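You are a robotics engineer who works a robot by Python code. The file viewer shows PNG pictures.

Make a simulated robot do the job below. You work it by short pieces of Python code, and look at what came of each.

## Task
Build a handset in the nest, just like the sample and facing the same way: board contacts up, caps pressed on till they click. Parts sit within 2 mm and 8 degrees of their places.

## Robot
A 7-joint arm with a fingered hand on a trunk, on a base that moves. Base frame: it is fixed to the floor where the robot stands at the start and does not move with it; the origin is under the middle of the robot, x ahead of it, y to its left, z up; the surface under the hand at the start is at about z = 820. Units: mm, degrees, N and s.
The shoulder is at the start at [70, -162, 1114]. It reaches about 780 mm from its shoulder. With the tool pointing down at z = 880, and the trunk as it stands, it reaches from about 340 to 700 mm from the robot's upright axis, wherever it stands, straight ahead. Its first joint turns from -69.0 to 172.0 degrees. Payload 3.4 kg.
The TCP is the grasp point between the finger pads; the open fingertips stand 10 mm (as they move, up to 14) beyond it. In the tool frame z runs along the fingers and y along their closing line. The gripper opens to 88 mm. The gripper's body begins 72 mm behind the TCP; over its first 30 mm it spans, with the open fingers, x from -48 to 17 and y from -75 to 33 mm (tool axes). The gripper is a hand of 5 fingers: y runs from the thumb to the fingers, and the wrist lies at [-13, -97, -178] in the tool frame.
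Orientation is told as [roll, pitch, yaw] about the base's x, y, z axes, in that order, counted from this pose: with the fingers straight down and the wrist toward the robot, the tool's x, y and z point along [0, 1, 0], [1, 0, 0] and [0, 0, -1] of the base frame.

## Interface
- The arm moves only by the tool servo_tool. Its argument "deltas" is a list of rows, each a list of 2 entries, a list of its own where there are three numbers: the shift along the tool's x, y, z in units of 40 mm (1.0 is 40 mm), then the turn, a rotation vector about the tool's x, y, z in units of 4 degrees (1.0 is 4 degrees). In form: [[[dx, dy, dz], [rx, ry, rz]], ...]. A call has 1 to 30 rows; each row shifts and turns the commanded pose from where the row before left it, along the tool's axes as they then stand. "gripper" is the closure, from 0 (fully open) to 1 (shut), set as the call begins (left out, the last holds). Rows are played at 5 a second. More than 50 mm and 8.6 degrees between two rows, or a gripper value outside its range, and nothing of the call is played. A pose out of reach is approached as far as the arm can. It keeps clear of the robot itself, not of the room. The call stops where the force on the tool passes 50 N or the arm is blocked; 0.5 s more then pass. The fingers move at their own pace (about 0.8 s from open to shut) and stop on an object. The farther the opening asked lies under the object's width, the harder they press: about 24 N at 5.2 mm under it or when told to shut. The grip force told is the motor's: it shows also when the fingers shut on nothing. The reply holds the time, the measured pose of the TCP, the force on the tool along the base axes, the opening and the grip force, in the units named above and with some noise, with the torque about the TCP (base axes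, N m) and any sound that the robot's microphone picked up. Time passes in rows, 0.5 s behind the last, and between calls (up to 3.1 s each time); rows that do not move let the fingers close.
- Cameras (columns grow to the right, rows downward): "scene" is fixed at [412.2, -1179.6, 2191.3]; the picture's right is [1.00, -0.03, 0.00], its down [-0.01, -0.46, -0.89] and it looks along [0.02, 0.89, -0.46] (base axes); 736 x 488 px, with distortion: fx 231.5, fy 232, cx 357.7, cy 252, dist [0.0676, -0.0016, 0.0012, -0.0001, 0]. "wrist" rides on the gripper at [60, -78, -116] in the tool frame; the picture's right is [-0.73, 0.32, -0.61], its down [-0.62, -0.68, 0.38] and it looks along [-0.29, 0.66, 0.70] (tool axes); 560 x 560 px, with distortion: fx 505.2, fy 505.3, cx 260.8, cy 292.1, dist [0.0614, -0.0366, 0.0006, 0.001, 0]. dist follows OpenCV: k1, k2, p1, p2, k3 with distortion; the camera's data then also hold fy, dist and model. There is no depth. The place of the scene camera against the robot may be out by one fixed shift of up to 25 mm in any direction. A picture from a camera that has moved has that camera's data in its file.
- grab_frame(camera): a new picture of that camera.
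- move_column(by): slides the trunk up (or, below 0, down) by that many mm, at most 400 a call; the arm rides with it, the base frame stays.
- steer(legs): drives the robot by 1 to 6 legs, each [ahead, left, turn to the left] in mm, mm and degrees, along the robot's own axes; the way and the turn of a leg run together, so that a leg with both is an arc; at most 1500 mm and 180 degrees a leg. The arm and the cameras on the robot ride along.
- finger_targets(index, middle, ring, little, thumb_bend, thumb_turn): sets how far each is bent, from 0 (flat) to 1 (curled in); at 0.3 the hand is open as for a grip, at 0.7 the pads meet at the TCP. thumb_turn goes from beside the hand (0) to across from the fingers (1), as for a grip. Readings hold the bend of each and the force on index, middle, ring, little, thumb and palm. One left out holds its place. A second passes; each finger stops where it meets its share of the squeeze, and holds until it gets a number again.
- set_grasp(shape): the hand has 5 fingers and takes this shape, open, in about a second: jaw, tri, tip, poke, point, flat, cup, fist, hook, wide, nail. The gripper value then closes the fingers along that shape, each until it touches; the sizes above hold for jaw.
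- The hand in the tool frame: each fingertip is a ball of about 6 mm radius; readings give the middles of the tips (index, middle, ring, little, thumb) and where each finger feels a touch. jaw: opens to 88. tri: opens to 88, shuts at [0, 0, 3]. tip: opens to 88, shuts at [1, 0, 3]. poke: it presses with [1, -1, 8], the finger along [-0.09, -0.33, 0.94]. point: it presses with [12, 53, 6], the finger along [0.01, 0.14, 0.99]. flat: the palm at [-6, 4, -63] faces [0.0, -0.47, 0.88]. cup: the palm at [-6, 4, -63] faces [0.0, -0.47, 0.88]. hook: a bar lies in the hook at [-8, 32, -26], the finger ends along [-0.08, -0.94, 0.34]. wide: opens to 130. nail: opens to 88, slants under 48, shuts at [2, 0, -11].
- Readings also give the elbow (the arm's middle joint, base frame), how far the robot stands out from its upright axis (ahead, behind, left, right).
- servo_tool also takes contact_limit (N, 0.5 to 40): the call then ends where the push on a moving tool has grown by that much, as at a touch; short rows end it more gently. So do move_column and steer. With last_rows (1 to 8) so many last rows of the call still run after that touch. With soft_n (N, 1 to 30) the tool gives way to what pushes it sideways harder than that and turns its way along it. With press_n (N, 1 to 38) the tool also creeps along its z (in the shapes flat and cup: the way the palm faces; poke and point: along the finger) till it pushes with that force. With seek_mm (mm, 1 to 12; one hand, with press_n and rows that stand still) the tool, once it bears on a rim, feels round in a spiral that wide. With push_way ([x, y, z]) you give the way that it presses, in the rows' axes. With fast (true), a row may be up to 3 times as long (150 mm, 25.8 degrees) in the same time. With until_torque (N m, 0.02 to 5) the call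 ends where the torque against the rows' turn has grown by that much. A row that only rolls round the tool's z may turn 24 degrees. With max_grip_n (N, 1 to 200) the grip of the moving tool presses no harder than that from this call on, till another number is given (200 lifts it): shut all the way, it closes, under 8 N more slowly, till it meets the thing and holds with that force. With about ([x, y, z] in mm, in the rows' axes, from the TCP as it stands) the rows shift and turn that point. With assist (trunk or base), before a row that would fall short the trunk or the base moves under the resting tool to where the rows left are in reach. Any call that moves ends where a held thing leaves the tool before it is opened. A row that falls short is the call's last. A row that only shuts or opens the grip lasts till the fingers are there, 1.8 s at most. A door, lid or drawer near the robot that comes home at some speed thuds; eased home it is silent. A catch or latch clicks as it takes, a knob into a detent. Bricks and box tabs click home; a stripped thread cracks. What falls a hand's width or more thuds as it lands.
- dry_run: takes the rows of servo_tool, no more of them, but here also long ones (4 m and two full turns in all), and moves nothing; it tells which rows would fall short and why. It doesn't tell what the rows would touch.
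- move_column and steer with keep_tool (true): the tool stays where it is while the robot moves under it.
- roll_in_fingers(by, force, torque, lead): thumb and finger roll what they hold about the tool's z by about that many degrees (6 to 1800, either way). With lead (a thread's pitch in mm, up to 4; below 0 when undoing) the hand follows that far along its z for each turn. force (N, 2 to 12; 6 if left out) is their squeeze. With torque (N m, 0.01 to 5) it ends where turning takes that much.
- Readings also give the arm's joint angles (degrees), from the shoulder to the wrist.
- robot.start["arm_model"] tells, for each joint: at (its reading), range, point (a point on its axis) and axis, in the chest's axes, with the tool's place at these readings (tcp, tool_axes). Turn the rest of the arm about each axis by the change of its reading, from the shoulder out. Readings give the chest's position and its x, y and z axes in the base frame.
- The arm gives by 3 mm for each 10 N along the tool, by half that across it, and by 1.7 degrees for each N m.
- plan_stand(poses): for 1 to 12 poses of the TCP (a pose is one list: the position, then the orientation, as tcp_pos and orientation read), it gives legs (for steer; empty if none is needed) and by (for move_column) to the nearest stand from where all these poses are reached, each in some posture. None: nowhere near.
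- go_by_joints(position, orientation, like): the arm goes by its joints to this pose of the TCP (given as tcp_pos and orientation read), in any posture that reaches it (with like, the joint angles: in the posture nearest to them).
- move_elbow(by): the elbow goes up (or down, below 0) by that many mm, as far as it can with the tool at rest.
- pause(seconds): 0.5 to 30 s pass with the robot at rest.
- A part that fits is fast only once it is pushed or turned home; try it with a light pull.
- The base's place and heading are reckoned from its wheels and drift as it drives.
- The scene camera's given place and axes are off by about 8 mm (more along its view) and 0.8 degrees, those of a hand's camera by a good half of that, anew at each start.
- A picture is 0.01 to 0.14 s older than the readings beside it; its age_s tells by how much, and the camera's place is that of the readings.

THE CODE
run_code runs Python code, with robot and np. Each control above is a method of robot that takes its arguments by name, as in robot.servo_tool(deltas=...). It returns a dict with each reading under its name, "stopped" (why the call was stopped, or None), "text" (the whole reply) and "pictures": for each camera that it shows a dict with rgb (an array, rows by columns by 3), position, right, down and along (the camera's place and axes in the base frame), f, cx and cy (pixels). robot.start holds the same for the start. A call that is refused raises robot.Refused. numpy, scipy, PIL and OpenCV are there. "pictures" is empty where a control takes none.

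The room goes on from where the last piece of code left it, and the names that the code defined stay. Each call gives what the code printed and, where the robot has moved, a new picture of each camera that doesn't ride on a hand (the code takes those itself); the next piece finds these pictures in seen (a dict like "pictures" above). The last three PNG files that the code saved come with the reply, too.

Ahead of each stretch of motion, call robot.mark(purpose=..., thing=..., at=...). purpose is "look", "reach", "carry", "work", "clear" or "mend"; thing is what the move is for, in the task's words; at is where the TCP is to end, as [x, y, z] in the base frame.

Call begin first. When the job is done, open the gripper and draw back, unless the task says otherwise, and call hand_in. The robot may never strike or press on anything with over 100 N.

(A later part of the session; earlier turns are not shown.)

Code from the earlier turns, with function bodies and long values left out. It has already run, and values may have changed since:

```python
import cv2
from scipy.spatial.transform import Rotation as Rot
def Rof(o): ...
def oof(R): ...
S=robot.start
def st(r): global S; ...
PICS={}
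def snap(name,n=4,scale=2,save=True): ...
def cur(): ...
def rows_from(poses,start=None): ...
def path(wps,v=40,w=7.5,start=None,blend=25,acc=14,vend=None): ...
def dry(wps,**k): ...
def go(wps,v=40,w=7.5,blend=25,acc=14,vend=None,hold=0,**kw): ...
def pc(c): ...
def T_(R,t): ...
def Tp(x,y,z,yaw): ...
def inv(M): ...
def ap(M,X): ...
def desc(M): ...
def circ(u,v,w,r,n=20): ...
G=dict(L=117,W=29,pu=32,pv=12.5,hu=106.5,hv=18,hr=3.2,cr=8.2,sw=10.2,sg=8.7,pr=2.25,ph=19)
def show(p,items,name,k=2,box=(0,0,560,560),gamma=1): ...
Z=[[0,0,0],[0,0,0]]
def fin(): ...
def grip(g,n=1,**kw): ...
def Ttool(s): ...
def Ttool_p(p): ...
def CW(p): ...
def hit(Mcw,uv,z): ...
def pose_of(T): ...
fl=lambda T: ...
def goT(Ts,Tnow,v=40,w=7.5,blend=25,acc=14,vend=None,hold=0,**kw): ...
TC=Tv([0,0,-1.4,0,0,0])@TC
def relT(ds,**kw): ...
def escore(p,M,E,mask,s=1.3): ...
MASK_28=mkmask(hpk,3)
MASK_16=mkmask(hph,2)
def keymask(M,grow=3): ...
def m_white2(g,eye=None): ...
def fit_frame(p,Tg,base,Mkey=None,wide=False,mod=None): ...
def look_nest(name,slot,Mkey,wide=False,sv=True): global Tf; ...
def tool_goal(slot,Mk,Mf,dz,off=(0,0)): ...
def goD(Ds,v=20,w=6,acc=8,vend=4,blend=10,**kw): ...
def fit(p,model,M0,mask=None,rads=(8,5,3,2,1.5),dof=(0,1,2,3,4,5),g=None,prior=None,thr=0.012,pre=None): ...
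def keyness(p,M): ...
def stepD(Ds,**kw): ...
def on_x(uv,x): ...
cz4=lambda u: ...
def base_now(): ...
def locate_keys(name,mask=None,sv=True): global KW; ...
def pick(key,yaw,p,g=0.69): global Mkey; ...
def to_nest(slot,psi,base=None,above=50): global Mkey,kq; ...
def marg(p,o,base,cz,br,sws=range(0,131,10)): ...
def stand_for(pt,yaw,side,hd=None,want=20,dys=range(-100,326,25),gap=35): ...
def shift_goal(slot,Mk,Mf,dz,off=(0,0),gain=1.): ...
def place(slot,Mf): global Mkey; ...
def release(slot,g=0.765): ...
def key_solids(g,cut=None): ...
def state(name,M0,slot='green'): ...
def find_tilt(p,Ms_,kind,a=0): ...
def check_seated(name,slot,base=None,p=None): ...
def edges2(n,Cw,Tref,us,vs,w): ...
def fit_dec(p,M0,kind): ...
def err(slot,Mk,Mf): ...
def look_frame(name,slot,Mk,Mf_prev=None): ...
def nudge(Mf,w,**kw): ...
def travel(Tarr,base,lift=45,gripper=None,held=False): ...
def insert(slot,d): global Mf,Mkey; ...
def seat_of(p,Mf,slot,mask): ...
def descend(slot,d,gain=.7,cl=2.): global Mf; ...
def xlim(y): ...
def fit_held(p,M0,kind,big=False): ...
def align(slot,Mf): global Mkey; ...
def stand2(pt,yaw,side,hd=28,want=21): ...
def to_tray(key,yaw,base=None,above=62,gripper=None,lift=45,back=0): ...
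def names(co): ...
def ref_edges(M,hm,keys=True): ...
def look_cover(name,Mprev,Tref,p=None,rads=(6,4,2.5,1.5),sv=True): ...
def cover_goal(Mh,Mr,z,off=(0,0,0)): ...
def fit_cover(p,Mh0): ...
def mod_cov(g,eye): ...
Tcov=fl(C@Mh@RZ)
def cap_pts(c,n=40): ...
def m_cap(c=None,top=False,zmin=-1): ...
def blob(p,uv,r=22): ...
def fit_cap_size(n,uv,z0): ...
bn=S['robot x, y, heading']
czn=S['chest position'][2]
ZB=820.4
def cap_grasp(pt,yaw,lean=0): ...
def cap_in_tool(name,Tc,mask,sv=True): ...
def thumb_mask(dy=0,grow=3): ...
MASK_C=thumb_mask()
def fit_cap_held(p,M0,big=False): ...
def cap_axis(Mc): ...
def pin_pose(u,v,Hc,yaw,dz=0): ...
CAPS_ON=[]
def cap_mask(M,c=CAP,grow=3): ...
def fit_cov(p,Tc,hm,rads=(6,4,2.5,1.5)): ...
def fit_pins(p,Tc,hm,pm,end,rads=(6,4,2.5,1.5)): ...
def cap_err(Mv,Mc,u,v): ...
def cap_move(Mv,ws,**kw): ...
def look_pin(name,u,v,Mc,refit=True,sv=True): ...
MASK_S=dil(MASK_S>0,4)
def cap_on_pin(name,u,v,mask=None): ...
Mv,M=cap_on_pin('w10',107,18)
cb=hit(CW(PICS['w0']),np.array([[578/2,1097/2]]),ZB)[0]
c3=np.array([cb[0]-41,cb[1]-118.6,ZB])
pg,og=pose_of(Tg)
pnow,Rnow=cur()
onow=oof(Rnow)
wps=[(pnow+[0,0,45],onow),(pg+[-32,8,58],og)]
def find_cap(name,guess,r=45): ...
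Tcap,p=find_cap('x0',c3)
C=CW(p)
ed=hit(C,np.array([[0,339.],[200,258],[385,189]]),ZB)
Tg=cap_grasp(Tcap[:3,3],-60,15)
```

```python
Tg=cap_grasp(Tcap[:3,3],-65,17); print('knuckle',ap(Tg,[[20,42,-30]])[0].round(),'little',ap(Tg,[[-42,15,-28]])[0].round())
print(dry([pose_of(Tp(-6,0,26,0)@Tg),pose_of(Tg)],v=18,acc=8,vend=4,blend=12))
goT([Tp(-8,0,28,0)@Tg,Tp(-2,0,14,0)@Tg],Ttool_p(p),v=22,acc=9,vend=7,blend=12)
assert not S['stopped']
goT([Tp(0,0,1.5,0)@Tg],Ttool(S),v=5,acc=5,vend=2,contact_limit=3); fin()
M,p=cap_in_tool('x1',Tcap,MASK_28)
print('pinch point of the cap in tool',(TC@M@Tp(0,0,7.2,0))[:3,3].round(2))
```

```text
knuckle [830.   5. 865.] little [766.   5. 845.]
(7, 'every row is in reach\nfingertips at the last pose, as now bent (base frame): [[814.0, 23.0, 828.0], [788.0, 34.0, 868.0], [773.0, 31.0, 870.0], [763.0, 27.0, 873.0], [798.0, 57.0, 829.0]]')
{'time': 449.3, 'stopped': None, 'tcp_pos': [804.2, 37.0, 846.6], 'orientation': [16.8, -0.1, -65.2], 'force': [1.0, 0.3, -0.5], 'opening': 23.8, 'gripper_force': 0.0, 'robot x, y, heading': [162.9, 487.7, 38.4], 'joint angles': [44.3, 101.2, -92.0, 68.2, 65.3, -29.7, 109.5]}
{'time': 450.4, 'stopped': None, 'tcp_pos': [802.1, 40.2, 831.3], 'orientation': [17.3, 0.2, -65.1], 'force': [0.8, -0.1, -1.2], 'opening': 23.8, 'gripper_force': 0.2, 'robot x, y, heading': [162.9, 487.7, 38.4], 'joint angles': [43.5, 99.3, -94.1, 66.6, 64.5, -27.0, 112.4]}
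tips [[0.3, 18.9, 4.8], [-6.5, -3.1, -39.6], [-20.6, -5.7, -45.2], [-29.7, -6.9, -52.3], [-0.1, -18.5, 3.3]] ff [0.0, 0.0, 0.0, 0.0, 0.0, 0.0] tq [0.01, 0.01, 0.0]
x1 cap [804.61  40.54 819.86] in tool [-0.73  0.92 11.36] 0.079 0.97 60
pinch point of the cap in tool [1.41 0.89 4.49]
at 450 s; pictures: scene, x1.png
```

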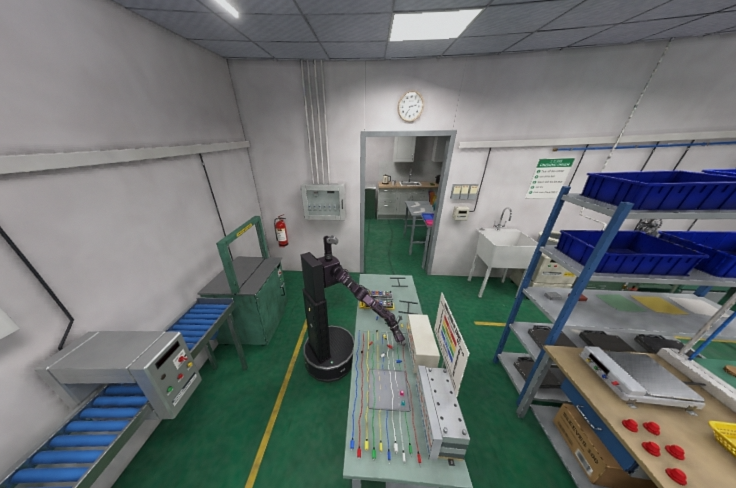

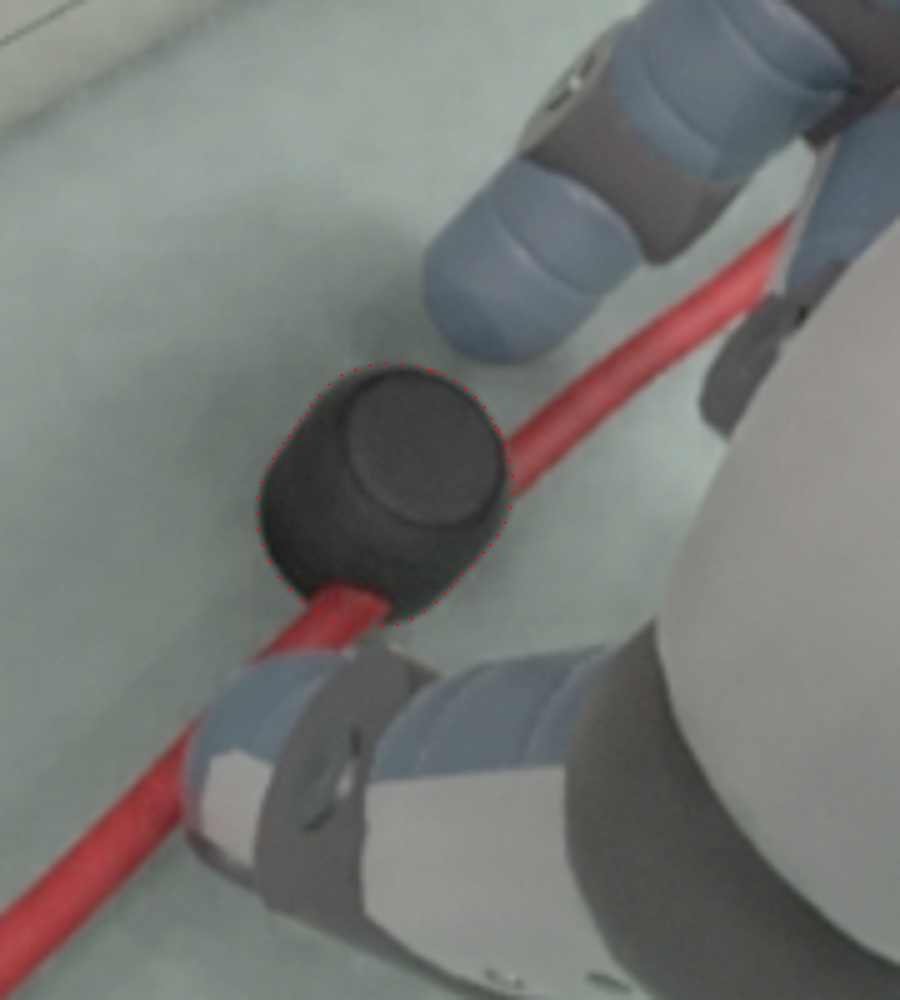

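```python
relT([[.9,.8,.9]],contact_limit=3)
M,p=cap_in_tool('x2',Tcap,MASK_28,sv=False); q=(TC@M@Tp(0,0,7.2,0))[:3,3]; print(q.round(2))
if abs(q[0]-.3)<1.5 and q[2]<4.6:
    grip(1.0,max_grip_n=5); print(S.get('touch'))
    p=snap('x3',n=1,save=False); Mc,inf=fit_cap_held(p,M,True); print(cap_axis(Mc),inf['mad'],inf['inl'],inf['n'])
    show(p,[(Mc,m_cap())],'x3',k=5,box=(170,280,350,480),gamma=.55)
```

```text
{'time': 451.2, 'stopped': None, 'tcp_pos': [804.6, 39.8, 830.5], 'orientation': [17.3, 0.2, -65.1], 'force': [-0.3, 0.2, 0.3], 'opening': 23.8, 'gripper_force': 0.0, 'robot x, y, heading': [162.9, 487.7, 38.4], 'joint angles': [43.5, 99.1, -94.0, 66.2, 64.9, -27.0, 111.9]}
x2 cap [805.89  39.57 819.89] in tool [-2.   0.7 10.6] 0.106 0.97 59
[0.14 0.68 3.73]
{'time': 452.5, 'stopped': None, 'tcp_pos': [804.5, 40.0, 830.9], 'orientation': [17.3, 0.2, -65.1], 'force': [0.2, -0.9, 0.4], 'opening': 4.4, 'gripper_force': 4.5, 'robot x, y, heading': [162.9, 487.7, 38.4], 'joint angles': [43.5, 99.1, -93.9, 66.3, 64.8, -27.1, 111.9]}
tips [[-0.3, 8.4, 3.7], [-7.5, -3.0, -43.9], [-21.0, -6.4, -49.3], [-29.6, -6.7, -54.6], [0.6, -12.6, 3.4]] ff [6.4, 0.0, 0.1, 0.0, 6.2, 0.0] tq [0.01, 0.01, -0.05]
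[[1.4, 5.6, 4.0], None, None, None, [0.8, -8.6, 2.9]]
base [-2.2   1.28 10.5 ] tilt(x,y) [14.7 -0.8] 0.254 0.82 22
at 453 s; pictures: scene, x3.png
```

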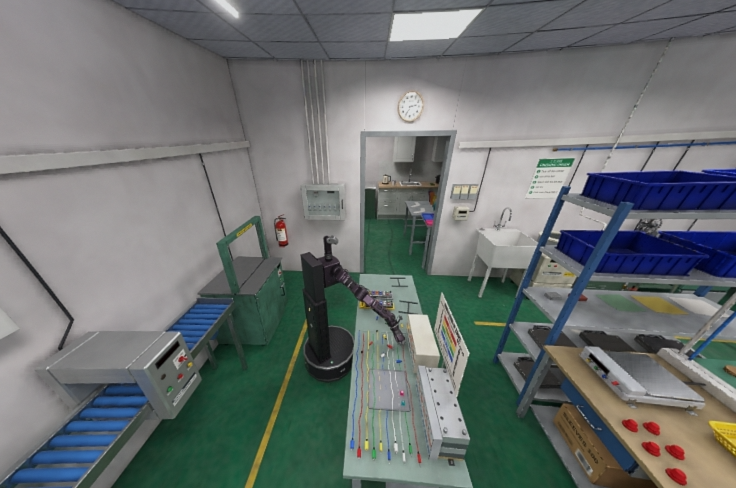

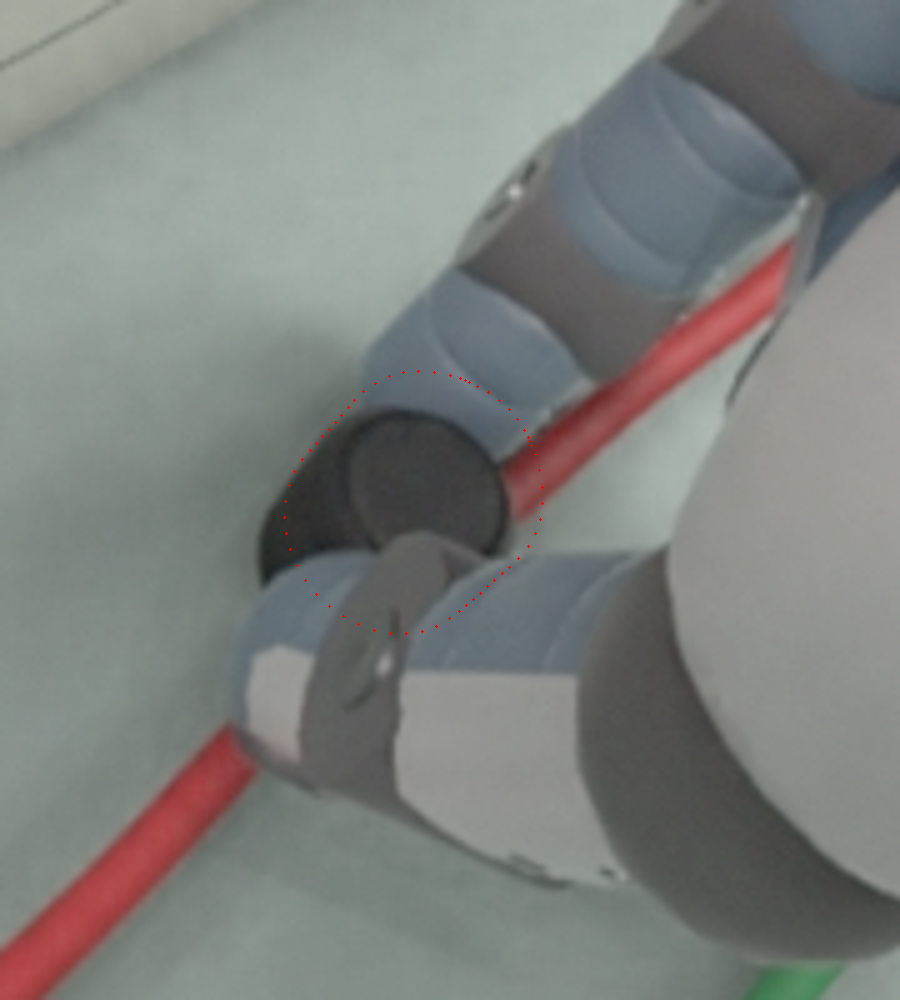

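```python
def fit_cap_held(p,M0,big=False):
    best=None
    for dy in ((0,-1.5,-3,-4.5,1.5) if big else (0,)):
      for dx in ((0,1,-1) if big else (0,)):
        M,inf=fit(p,m_cap(),inv(TC)@Tp(dx,dy,0,0)@TC@M0,MASK_C,dof=(0,1),rads=(3,2))
        M,inf=fit(p,m_cap(),M,MASK_C,dof=(0,1,2,3,4),rads=(2,1.5,1.2),prior=[1,1,.2,1,1,1],thr=.008)
        sc=escore(p,M,m_cap()(G,inv(M)[:3,3]),MASK_C,1.)*inf['inl']
        if best is None or sc>best[0]: best=(sc,M,inf)
    return best[1],best[2]
Mc,inf=fit_cap_held(p,M,True); print(cap_axis(Mc),inf['mad'],inf['inl'],inf['n'])
show(p,[(Mc,m_cap()),(Mc,circ(0,0,11.8,5.3,30))],'x3',k=5,box=(170,280,350,480),gamma=.55)
```

```text
base [-1.58 -2.31 10.47] tilt(x,y) [17.3  0.7] 0.091 0.97 36
at 453 s; pictures: x3.png
```

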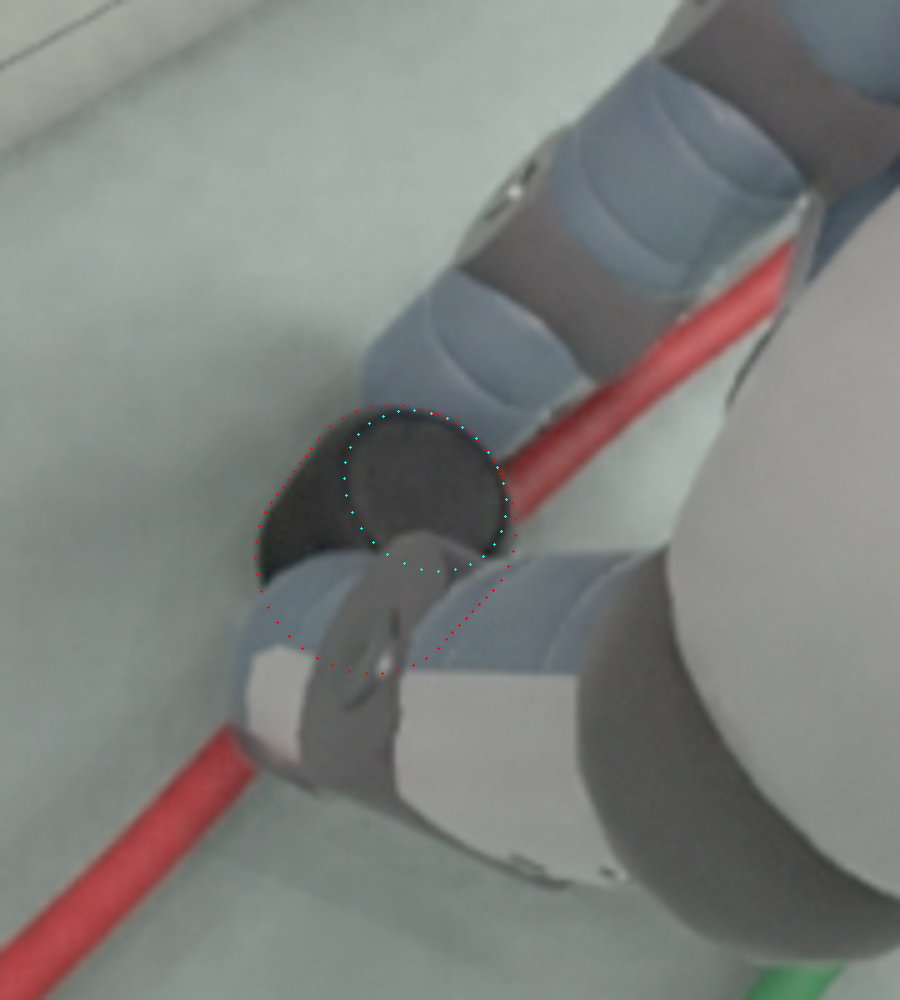

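```python
def pin_pose(u,v,Hc,yaw,lean=0,dz=0):
    "tool pose with the cap's base dz over the cover at the pin"
    R=Rof([0,0,yaw])@Rot.from_euler('y',lean,degrees=True).as_matrix(); return T_(R,ap(Tcov,[[u,v,dz]])[0]-R@Hc[:3,3])
Tcov=Tp(637.9,561.5,855.9,.62)
Tpl=pin_pose(107,-18,TC@Mc,88,17.3); ps,os_=pose_of(Tpl); pnow,Rnow=cur(); onow=oof(Rnow); print(ps.round(1),os_.round(1),(Tpl@TC@Mc)[:3,2].round(3))
wps=[(pnow+[-30,12,70],onow),(ps+[0,0,40],os_),(ps+[0,0,22],os_)]
print(dry(wps,acc=11,blend=20,vend=5))
robot.mark(purpose='carry',thing='cap',at=ps.tolist())
go(wps,acc=11,blend=20,vend=5); fin(); print(S.get('touch'))
p=snap('x4',n=1,save=False); Mc,inf=fit_cap_held(p,Mc,True); print(cap_axis(Mc),inf['mad'],inf['inl'],inf['n'])
Mv,Mc,e=look_pin('x4',107,-18,Mc,refit=False)
```

```text
[746.8 546.9 866.4] [17.3  0.  88. ] [0.    0.011 1.   ]
(28, 'every row is in reach\nfingertips at the last pose, as now bent (base frame): [[745.0, 556.0, 883.0], [766.0, 543.0, 926.0], [781.0, 540.0, 928.0], [791.0, 538.0, 930.0], [745.0, 534.0, 884.0]]')
{'time': 459.3, 'stopped': None, 'tcp_pos': [748.1, 547.4, 885.6], 'orientation': [17.7, 0.3, 87.7], 'force': [-0.5, 0.1, -0.2], 'opening': 4.5, 'gripper_force': 5.2, 'robot x, y, heading': [162.9, 487.7, 38.4], 'joint angles': [-63.0, 137.9, 4.3, 70.8, 20.3, 54.5, 88.0]}
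tips [[1.2, 8.6, 4.3], [-6.6, -2.7, -47.1], [-21.0, -6.0, -54.6], [-31.8, -5.3, -58.1], [2.2, -13.3, 3.0]] ff [6.4, 0.1, 0.1, 0.0, 6.4, 0.0] tq [0.04, -0.02, 0.02]
[[1.0, 6.3, 4.1], None, None, None, [1.0, -8.2, 2.5]]
base [-0.72 -2.5  10.39] tilt(x,y) [17.   1.5] 0.055 1.0 37
x4 base [-0.72 -2.5  10.39] tilt(x,y) [17.   1.5] None | cover [638.63 561.96 855.7    0.     0.     0.78] 0.137 0.92 87 | cap off pin [-0.63 -0.44 19.57]
at 459 s; pictures: scene, x4.png
```

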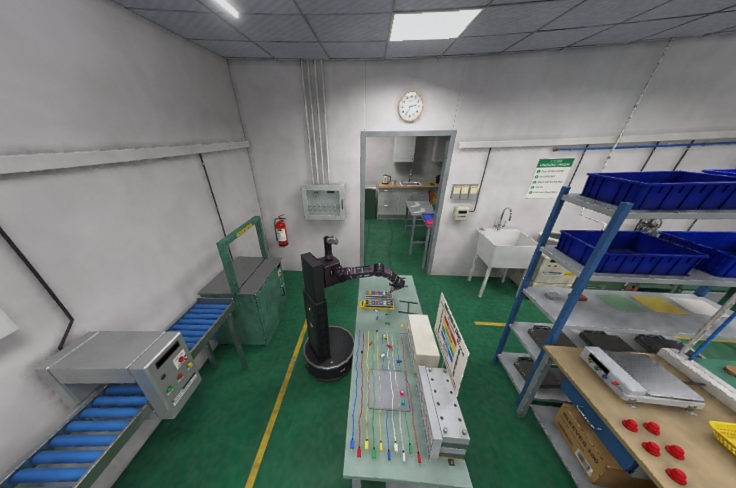

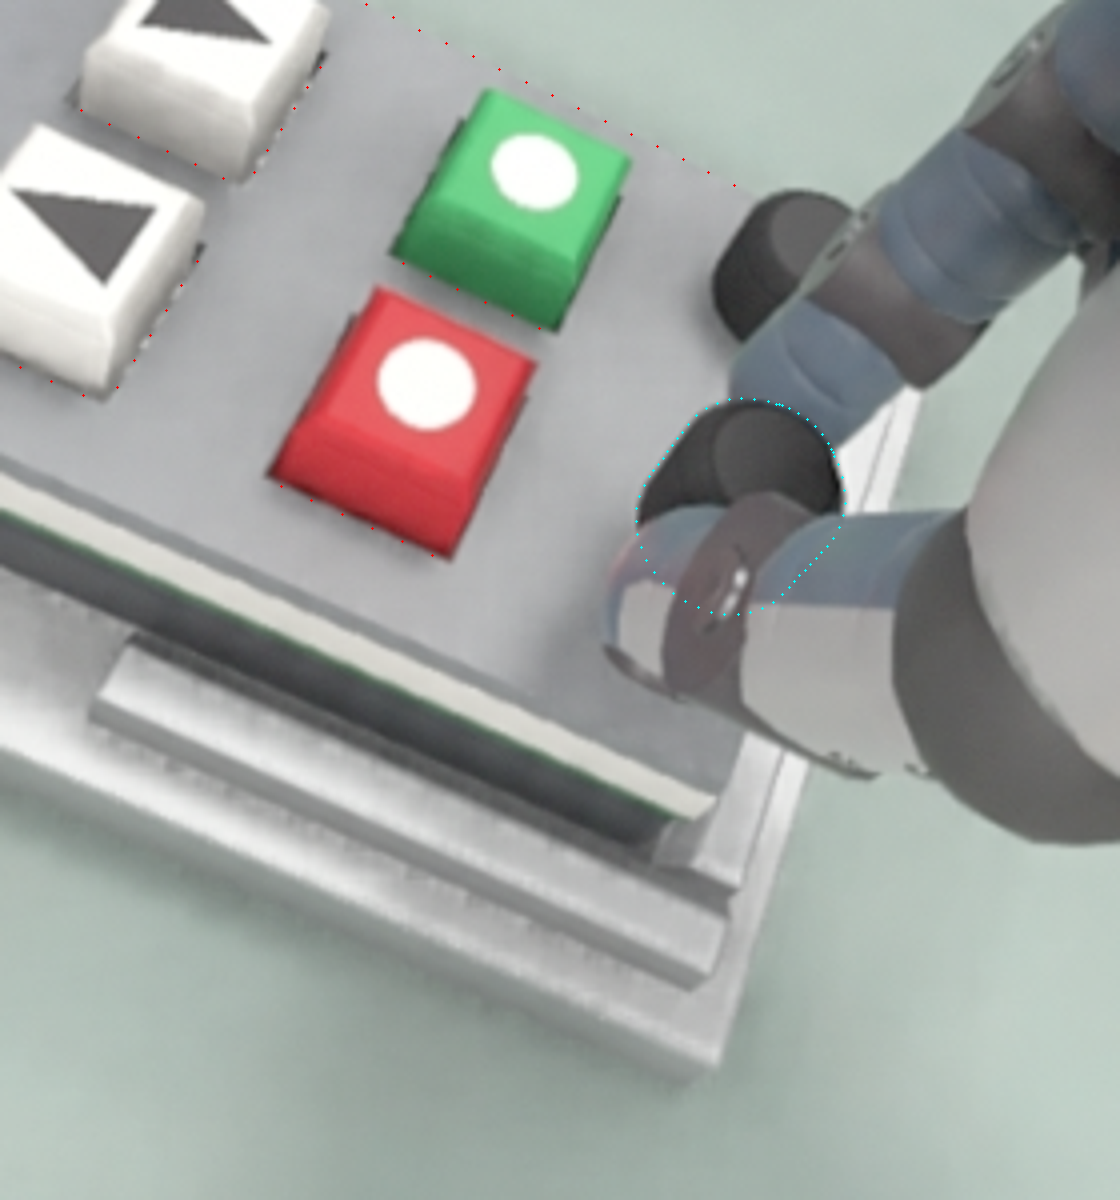

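```python
a=-e[:2]*.6
cap_move(Mv,[[*a,-4],[*a,-7.5],[*a,10-e[2]]])
Mv,Mc,e=look_pin('x5',107,-18,Mc,refit=True)
```

```text
{'time': 460.3, 'stopped': None, 'tcp_pos': [747.0, 547.1, 876.9], 'orientation': [17.7, 0.3, 87.7], 'force': [0.4, 0.0, 0.3], 'opening': 4.5, 'gripper_force': 5.0, 'robot x, y, heading': [162.9, 487.7, 38.4], 'joint angles': [-64.7, 137.7, 5.1, 70.2, 20.6, 54.0, 87.3]}
x5 base [-1.49 -2.56 10.15] tilt(x,y) [17.6  2.1] (0.063, 0.97) | cover [638.48 561.72 855.9    0.     0.     0.85] 0.159 0.97 78 | cap off pin [-0.33 -0.93 10.76]
at 460 s; pictures: scene, x5.png
```

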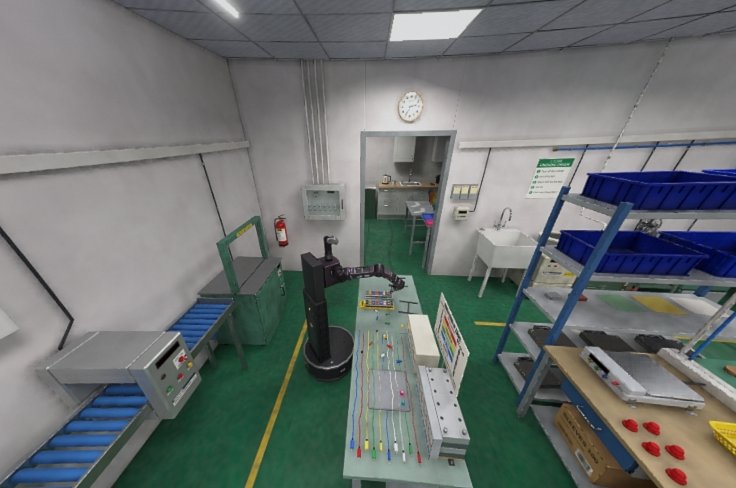

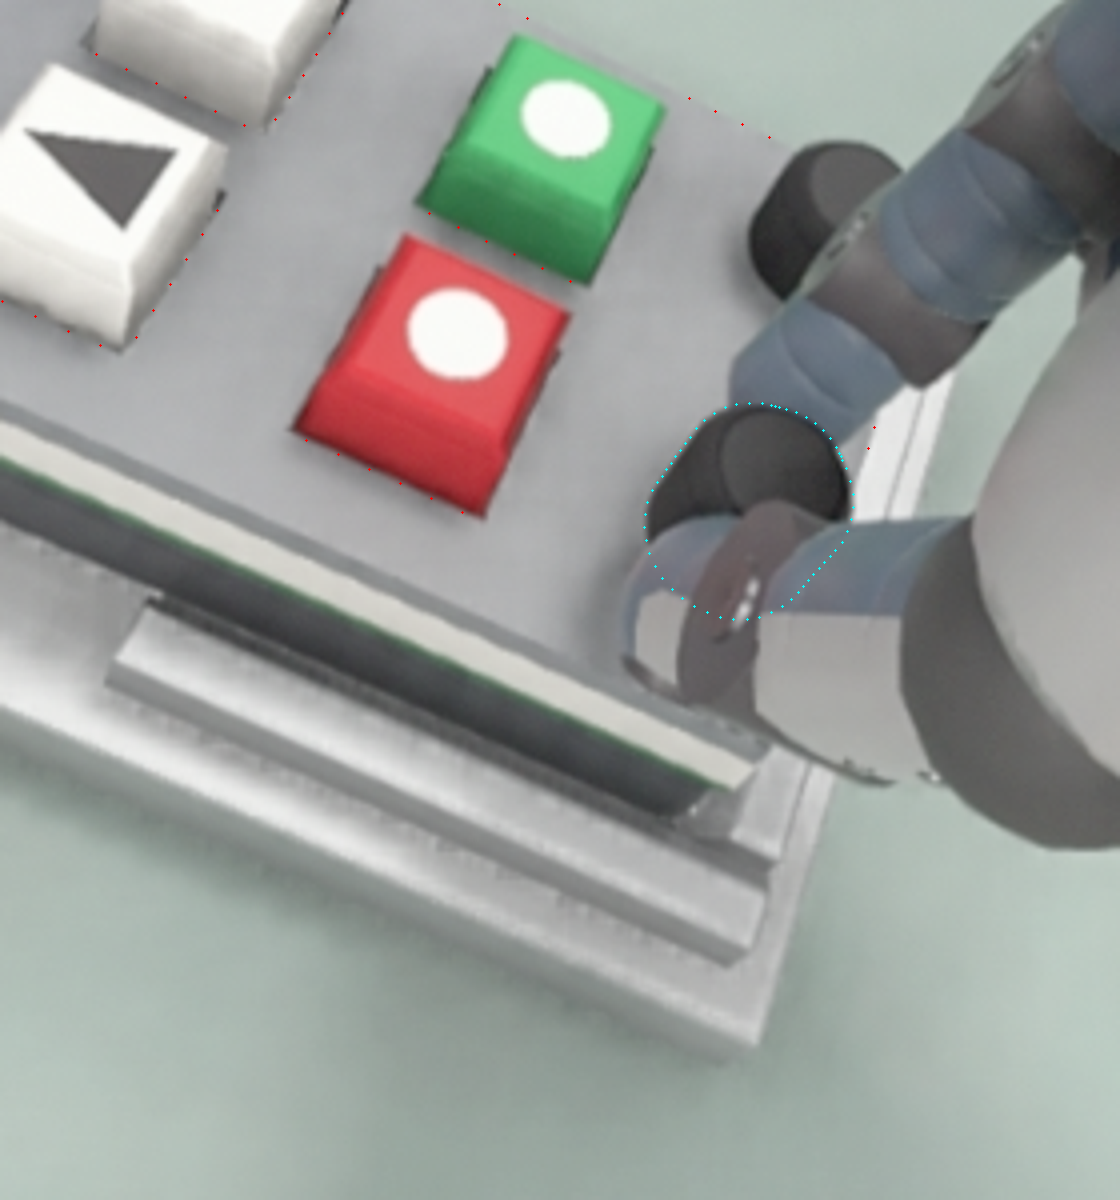

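```python
a=np.array([.2,.65]); zs=[z-e[2] for z in (9,7.8,6.8,5.8,4.6,3.3,2.0)]
cap_move(Mv,[[*a,z] for z in zs],contact_limit=2.5); fin(); print(S.get('touch'))
Mv,Mc2,e=look_pin('x6',107,-18,Mc)
```

```text
{'time': 462.1, 'stopped': None, 'tcp_pos': [745.8, 547.9, 869.2], 'orientation': [17.7, 0.3, 87.7], 'force': [0.3, -1.3, -0.3], 'opening': 4.5, 'gripper_force': 5.3, 'robot x, y, heading': [162.9, 487.7, 38.4], 'joint angles': [-66.0, 137.7, 5.8, 69.9, 20.9, 53.5, 86.7]}
tips [[1.2, 8.6, 4.3], [-6.6, -2.7, -47.1], [-21.0, -6.0, -54.6], [-31.8, -5.3, -58.1], [0.0, -12.6, 2.5]] ff [6.1, 0.0, 0.0, 0.1, 6.8, 0.0] tq [-0.07, 0.01, -0.02]
[[0.9, 5.9, 3.7], None, None, None, [-0.1, -8.3, 2.9]]
x6 base [-1.9  -2.73 10.01] tilt(x,y) [18.4  2.6] (0.068, 1.0) | cover [637.8  561.41 855.76   0.     0.     0.82] 0.101 0.96 76 | cap off pin [-0.5  -0.45  3.27]
at 462 s; pictures: scene, x6.png
```

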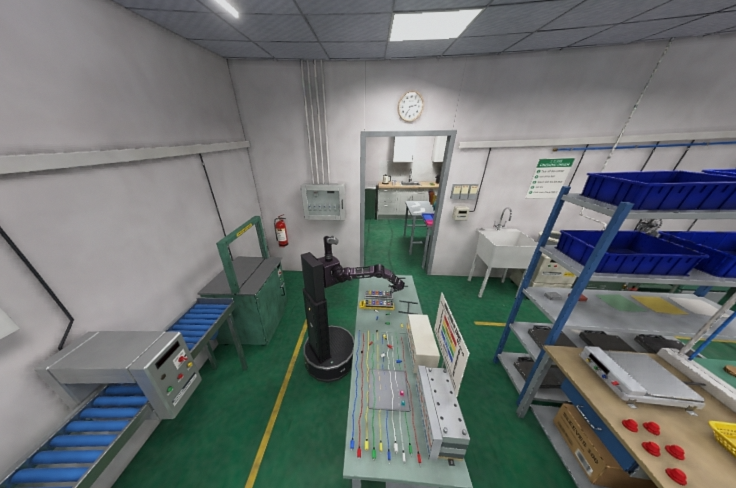

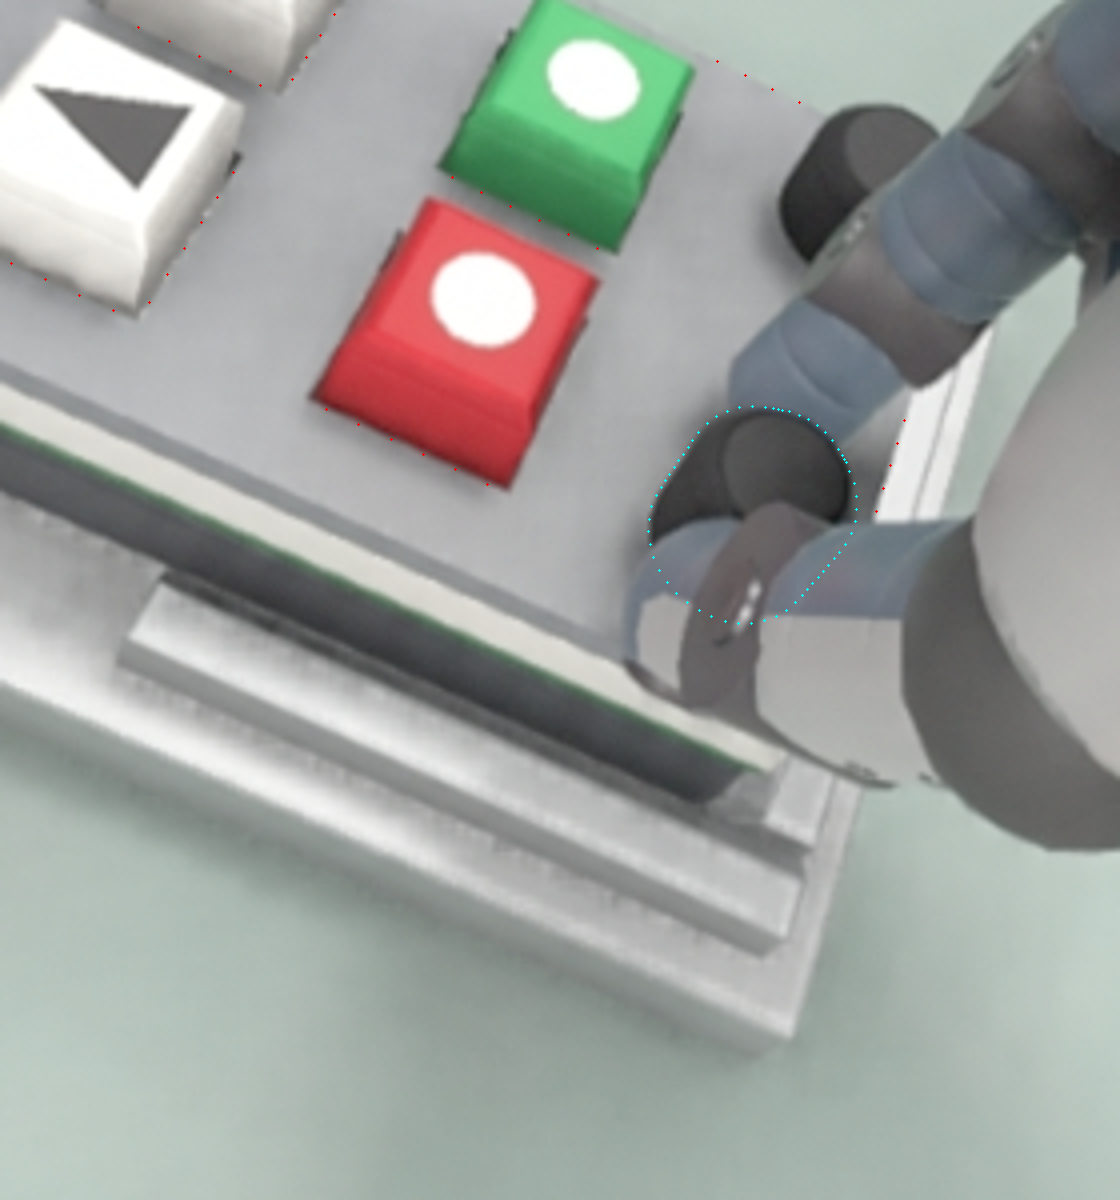

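```python
robot.mark(purpose='clear',thing='cap',at=S['tcp_pos'])
st(robot.servo_tool(deltas=[Z,[[0,-1.8/40,0],[0,0,0]],Z],gripper=.77)); fin()
Mv,M=cap_on_pin('x7',107,-18)
Tnow=Ttool_p(PICS['x7']); top=(Tnow@TC@M@Tp(0,0,11.8,0))[:3,3]
Rp=Rof([0,0,90]); Tpr=T_(Rp,top+[0,0,12.5]-Rp@[.5,.5,0])
wps=[(Tnow[:3,3]+[0,0,10],oof(Tnow[:3,:3])),pose_of(Tpr),pose_of(Tp(0,0,-16,0)@Tpr)]
rows=rows_from(path(wps,v=10,acc=8,vend=4,blend=4)); o=robot.dry_run(deltas=rows); print(len(rows),o['text'],[k for k in o])
```

```text
{'time': 463.8, 'stopped': None, 'tcp_pos': [746.0, 546.4, 870.1], 'orientation': [17.7, 0.3, 87.7], 'force': [-0.2, -0.8, -0.2], 'opening': 20.8, 'gripper_force': 0.1, 'robot x, y, heading': [162.9, 487.7, 38.4], 'joint angles': [-65.9, 137.6, 5.7, 69.9, 20.8, 53.6, 86.7]}
tips [[-0.1, 17.1, 3.4], [-7.0, -3.9, -40.3], [-21.3, -6.3, -47.1], [-29.7, -7.3, -51.9], [0.7, -16.7, 2.4]] ff [0.0, 0.0, 0.0, 0.1, 0.1, 0.0] tq [0.01, -0.02, 0.0]
x7 cover [638.27 561.27 856.29   0.     0.     0.81] 0.091 0.97 cap [106.79 -17.83   2.48] 0.119 0.9 51 in tool [-2.36 -0.86 11.07]
6 every row is in reach
fingertips at the last pose, as now bent (base frame): [[747.0, 560.0, 862.0], [754.0, 540.0, 906.0], [768.0, 538.0, 912.0], [777.0, 537.0, 917.0], [747.0, 527.0, 863.0]] ['stopped', 'text', 'every row is in reach', 'fingertips at the last pose, as now bent (base frame)', 'pictures']
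at 464 s; pictures: scene, x7.png
```

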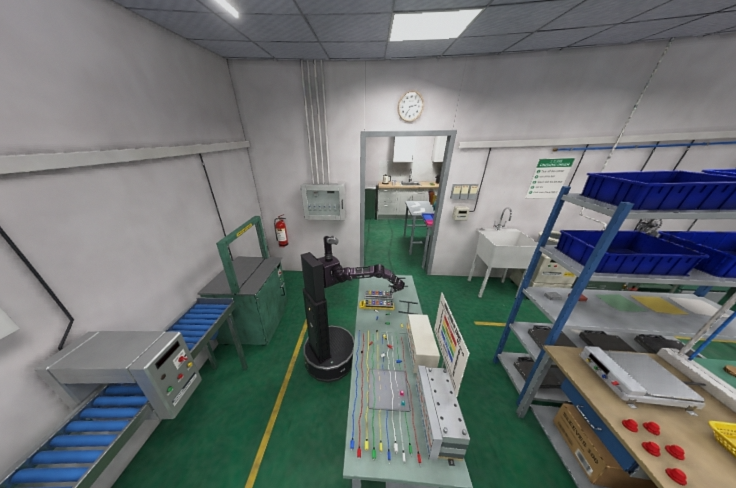

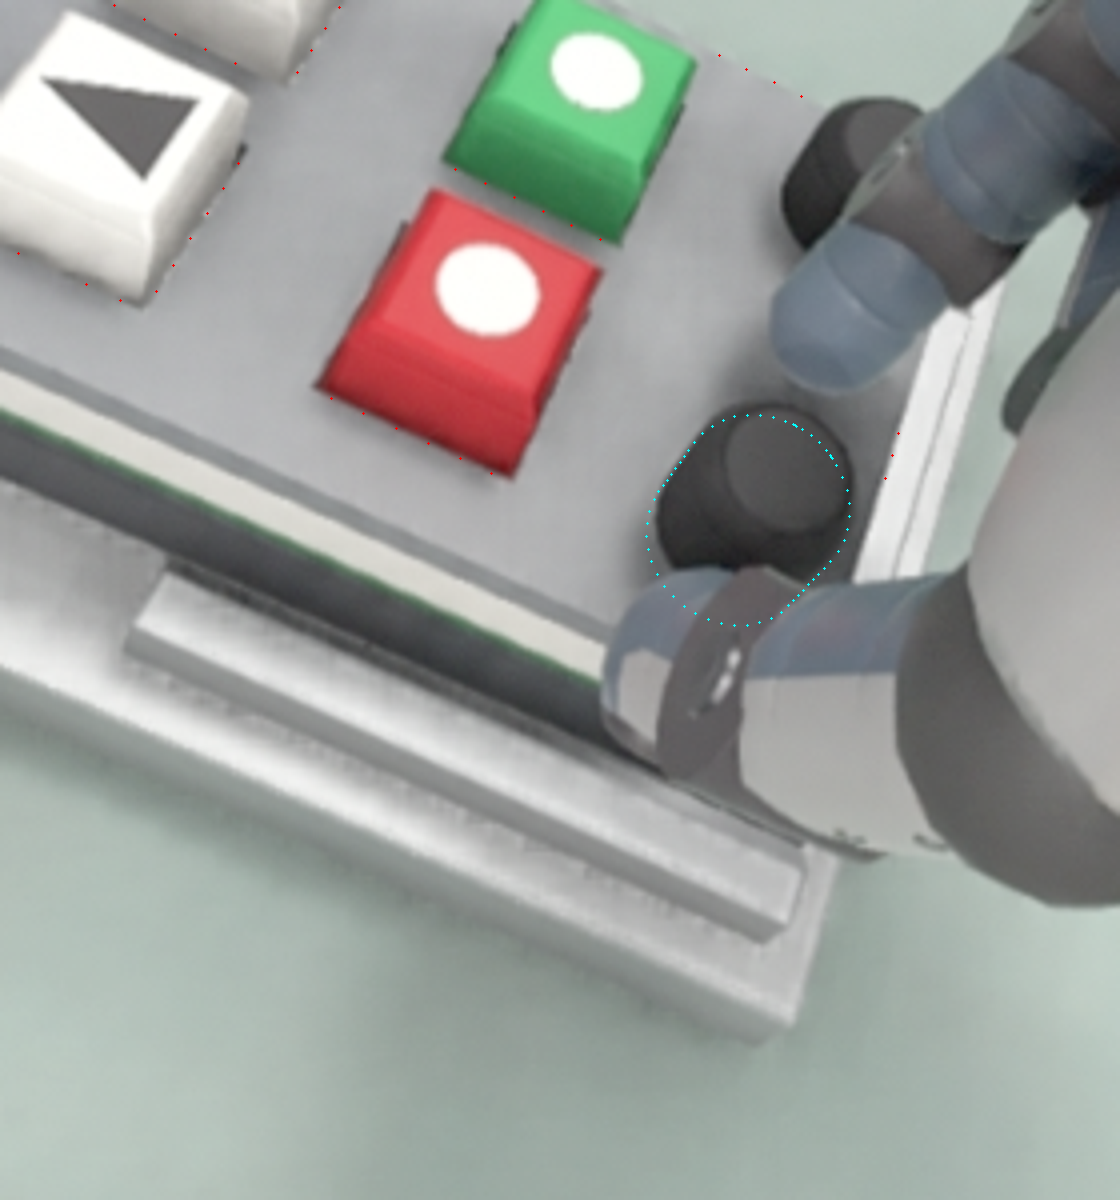

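```python
robot.mark(purpose='work',thing='cap',at=(top+[0,0,5]).tolist())
goT([Tp(0,0,11,0)@Tnow,Tpr],Tnow,v=10,w=6,acc=8,vend=4,blend=4); print(S['elbow'])
assert not S['stopped'] and S['tcp_pos'][2]>top[2]+10.5
grip(1.0,max_grip_n=200)
def over_cap(name,u,v):
    p=snap(name,n=1,save=False); C=CW(p)
    cm=cap_mask(inv(C)@Tcov@Tp(u,v,1.5,0),grow=9); Mv,inf=fit_pins(p,Tcov,MASK_S|MASK_16|cm,MASK_S|cm,np.sign(u))
    M,i2=fit(p,m_cap(),Mv@Tp(u,v,2,0),MASK_S,dof=(0,1,2),rads=(6,4,2.5,1.5),prior=[.4,.4,1,1,1,1]); top=(TC@M@Tp(0,0,11.8,0))[:3,3]; print('cover',desc(C@Mv),inf['mad'],'cap',desc(inv(Mv)@M)[:3],'top in tool',top.round(2),i2['mad'],i2['inl'])
    show(p,[(Mv,inf['E']),(M,m_cap())],name,k=4,box=(60,260,340,560),gamma=.6); return top
tt=over_cap('x8',107,-18)
```

```text
{'time': 465.4, 'stopped': None, 'tcp_pos': [745.8, 544.0, 880.7], 'orientation': [-0.2, -0.1, 90.1], 'force': [0.1, 0.1, 0.3], 'opening': 20.7, 'gripper_force': 0.0, 'robot x, y, heading': [162.9, 487.7, 38.4], 'joint angles': [-52.7, 133.3, 3.2, 89.4, 16.3, 29.8, 75.5]}
[604.5, 345.9, 1248.5]
Traceback (most recent call last):
  File "code209", line 3, in <module>
    assert not S['stopped'] and S['tcp_pos'][2]>top[2]+10.5
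           ^^^^^^^^^^^^^^^^^^^^^^^^^^^^^^^^^^^^^^^^^^^^^^^^
AssertionError
at 465 s; pictures: scene
```

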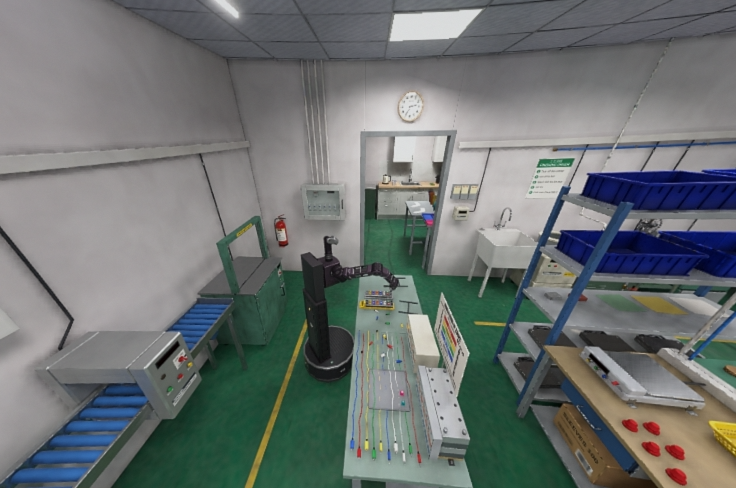

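```python
st(robot.servo_tool(deltas=[[[0,0,-2.5/40],[0,0,0]],Z],gripper=1.0,max_grip_n=200)); fin()
def over_cap(name,u,v):
    p=snap(name,n=1,save=False); C=CW(p)
    cm=cap_mask(inv(C)@Tcov@Tp(u,v,1.5,0),grow=9); Mv,inf=fit_pins(p,Tcov,MASK_S|MASK_16|cm,MASK_S|cm,np.sign(u))
    M,i2=fit(p,m_cap(),Mv@Tp(u,v,2,0),MASK_S,dof=(0,1,2),rads=(6,4,2.5,1.5),prior=[.4,.4,1,1,1,1]); top=(TC@M@Tp(0,0,11.8,0))[:3,3]; print('cover',desc(C@Mv),inf['mad'],'cap',desc(inv(Mv)@M)[:3],'top in tool',top.round(2),i2['mad'],i2['inl'])
    show(p,[(Mv,inf['E']),(M,m_cap())],name,k=4,box=(60,260,340,560),gamma=.6); return top
tt=over_cap('x8',107,-18)
```

```text
{'time': 466.2, 'stopped': None, 'tcp_pos': [745.6, 543.0, 882.6], 'orientation': [-0.2, -0.1, 90.1], 'force': [-0.2, 0.1, -0.7], 'opening': 2.2, 'gripper_force': 0.0, 'robot x, y, heading': [162.9, 487.7, 38.4], 'joint angles': [-52.3, 133.2, 2.9, 89.4, 16.2, 30.0, 75.6]}
tips [[1.4, 6.3, 3.4], [-6.9, -2.5, -40.8], [-21.3, -6.3, -47.1], [-29.7, -7.3, -51.9], [0.7, -8.8, 2.9]] ff [0.0, 0.0, 0.0, 0.0, 0.0, 0.1] tq [0.02, -0.02, 0.0]
cover [637.81 561.16 856.31   0.     0.     0.76] 0.108 cap [106.61 -17.81   2.37] top in tool [ 0.81  1.82 12.77] 0.052 1.0
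at 466 s; pictures: scene, x8.png
```

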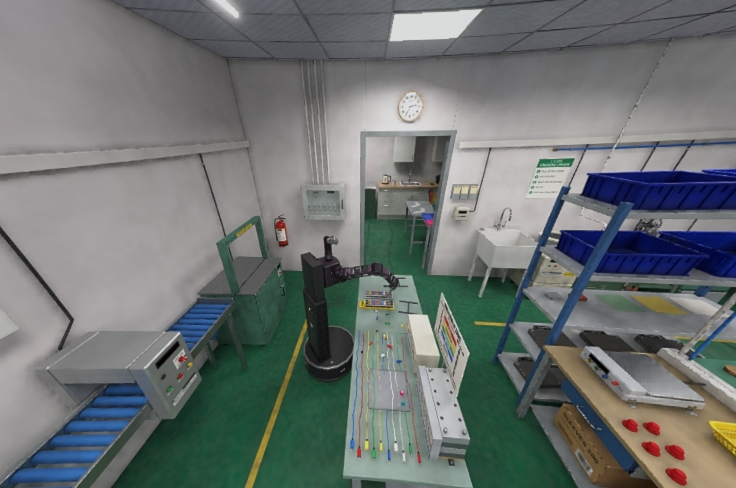

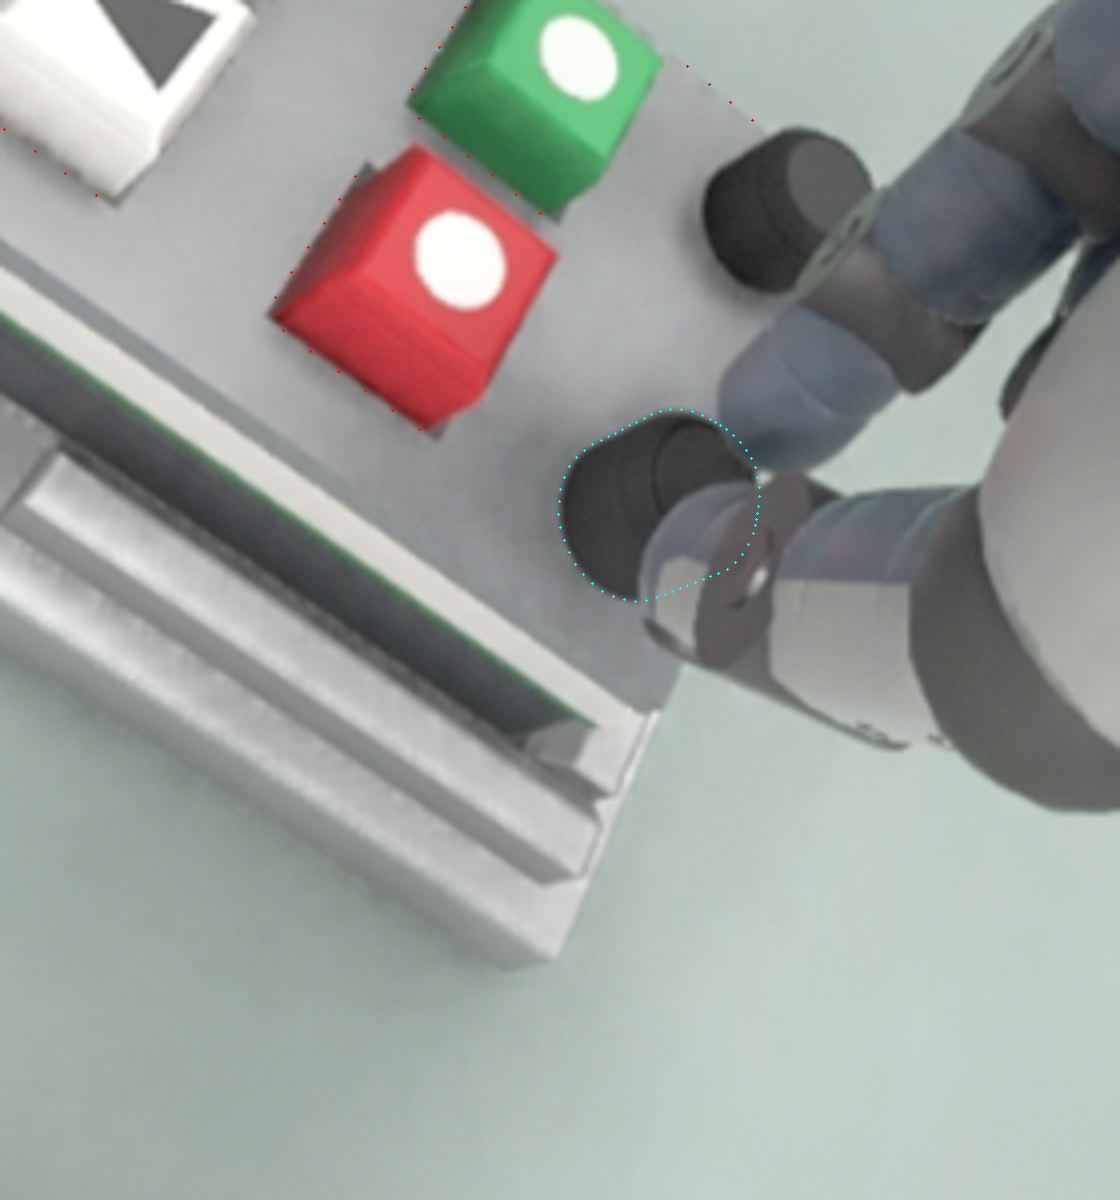

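```python
def press(tt,total=4.0,cl=15):
    dx,dy=np.clip((tt[:2]-[.5,.3])*.8,-2.5,2.5); n=9; step=(tt[2]+total-1.5)/n
    r=relT([[dx,dy,1.5]]+[[0,0,step]]*n,contact_limit=cl); fin(); print(S.get('touch')); return r.get('heard')
print(press(tt))
```

```text
{'time': 468.8, 'stopped': "stopped in row 10: the force on the tool changed by as much as was asked; the commanded pose now lies on the row's line, as far along as the tool got", 'tcp_pos': [744.0, 545.4, 875.8], 'orientation': [-0.3, -0.2, 90.1], 'force': [0.1, 0.7, 3.4], 'opening': 0.1, 'gripper_force': 24.1, 'robot x, y, heading': [162.9, 487.7, 38.4], 'joint angles': [-54.0, 133.0, 4.1, 89.0, 16.5, 29.3, 74.9]}
!! heard: snap
tips [[3.1, -4.8, -1.1], [-7.0, -3.5, -40.3], [-21.3, -6.3, -47.1], [-29.8, -7.3, -53.0], [-5.1, 4.2, 0.1]] ff [0.0, 0.1, 0.0, 0.1, 9.7, 0.0] tq [0.03, 0.0, 0.0]
[None, None, None, None, [-1.8, 1.1, 3.1]]
snap
at 469 s; pictures: scene
```

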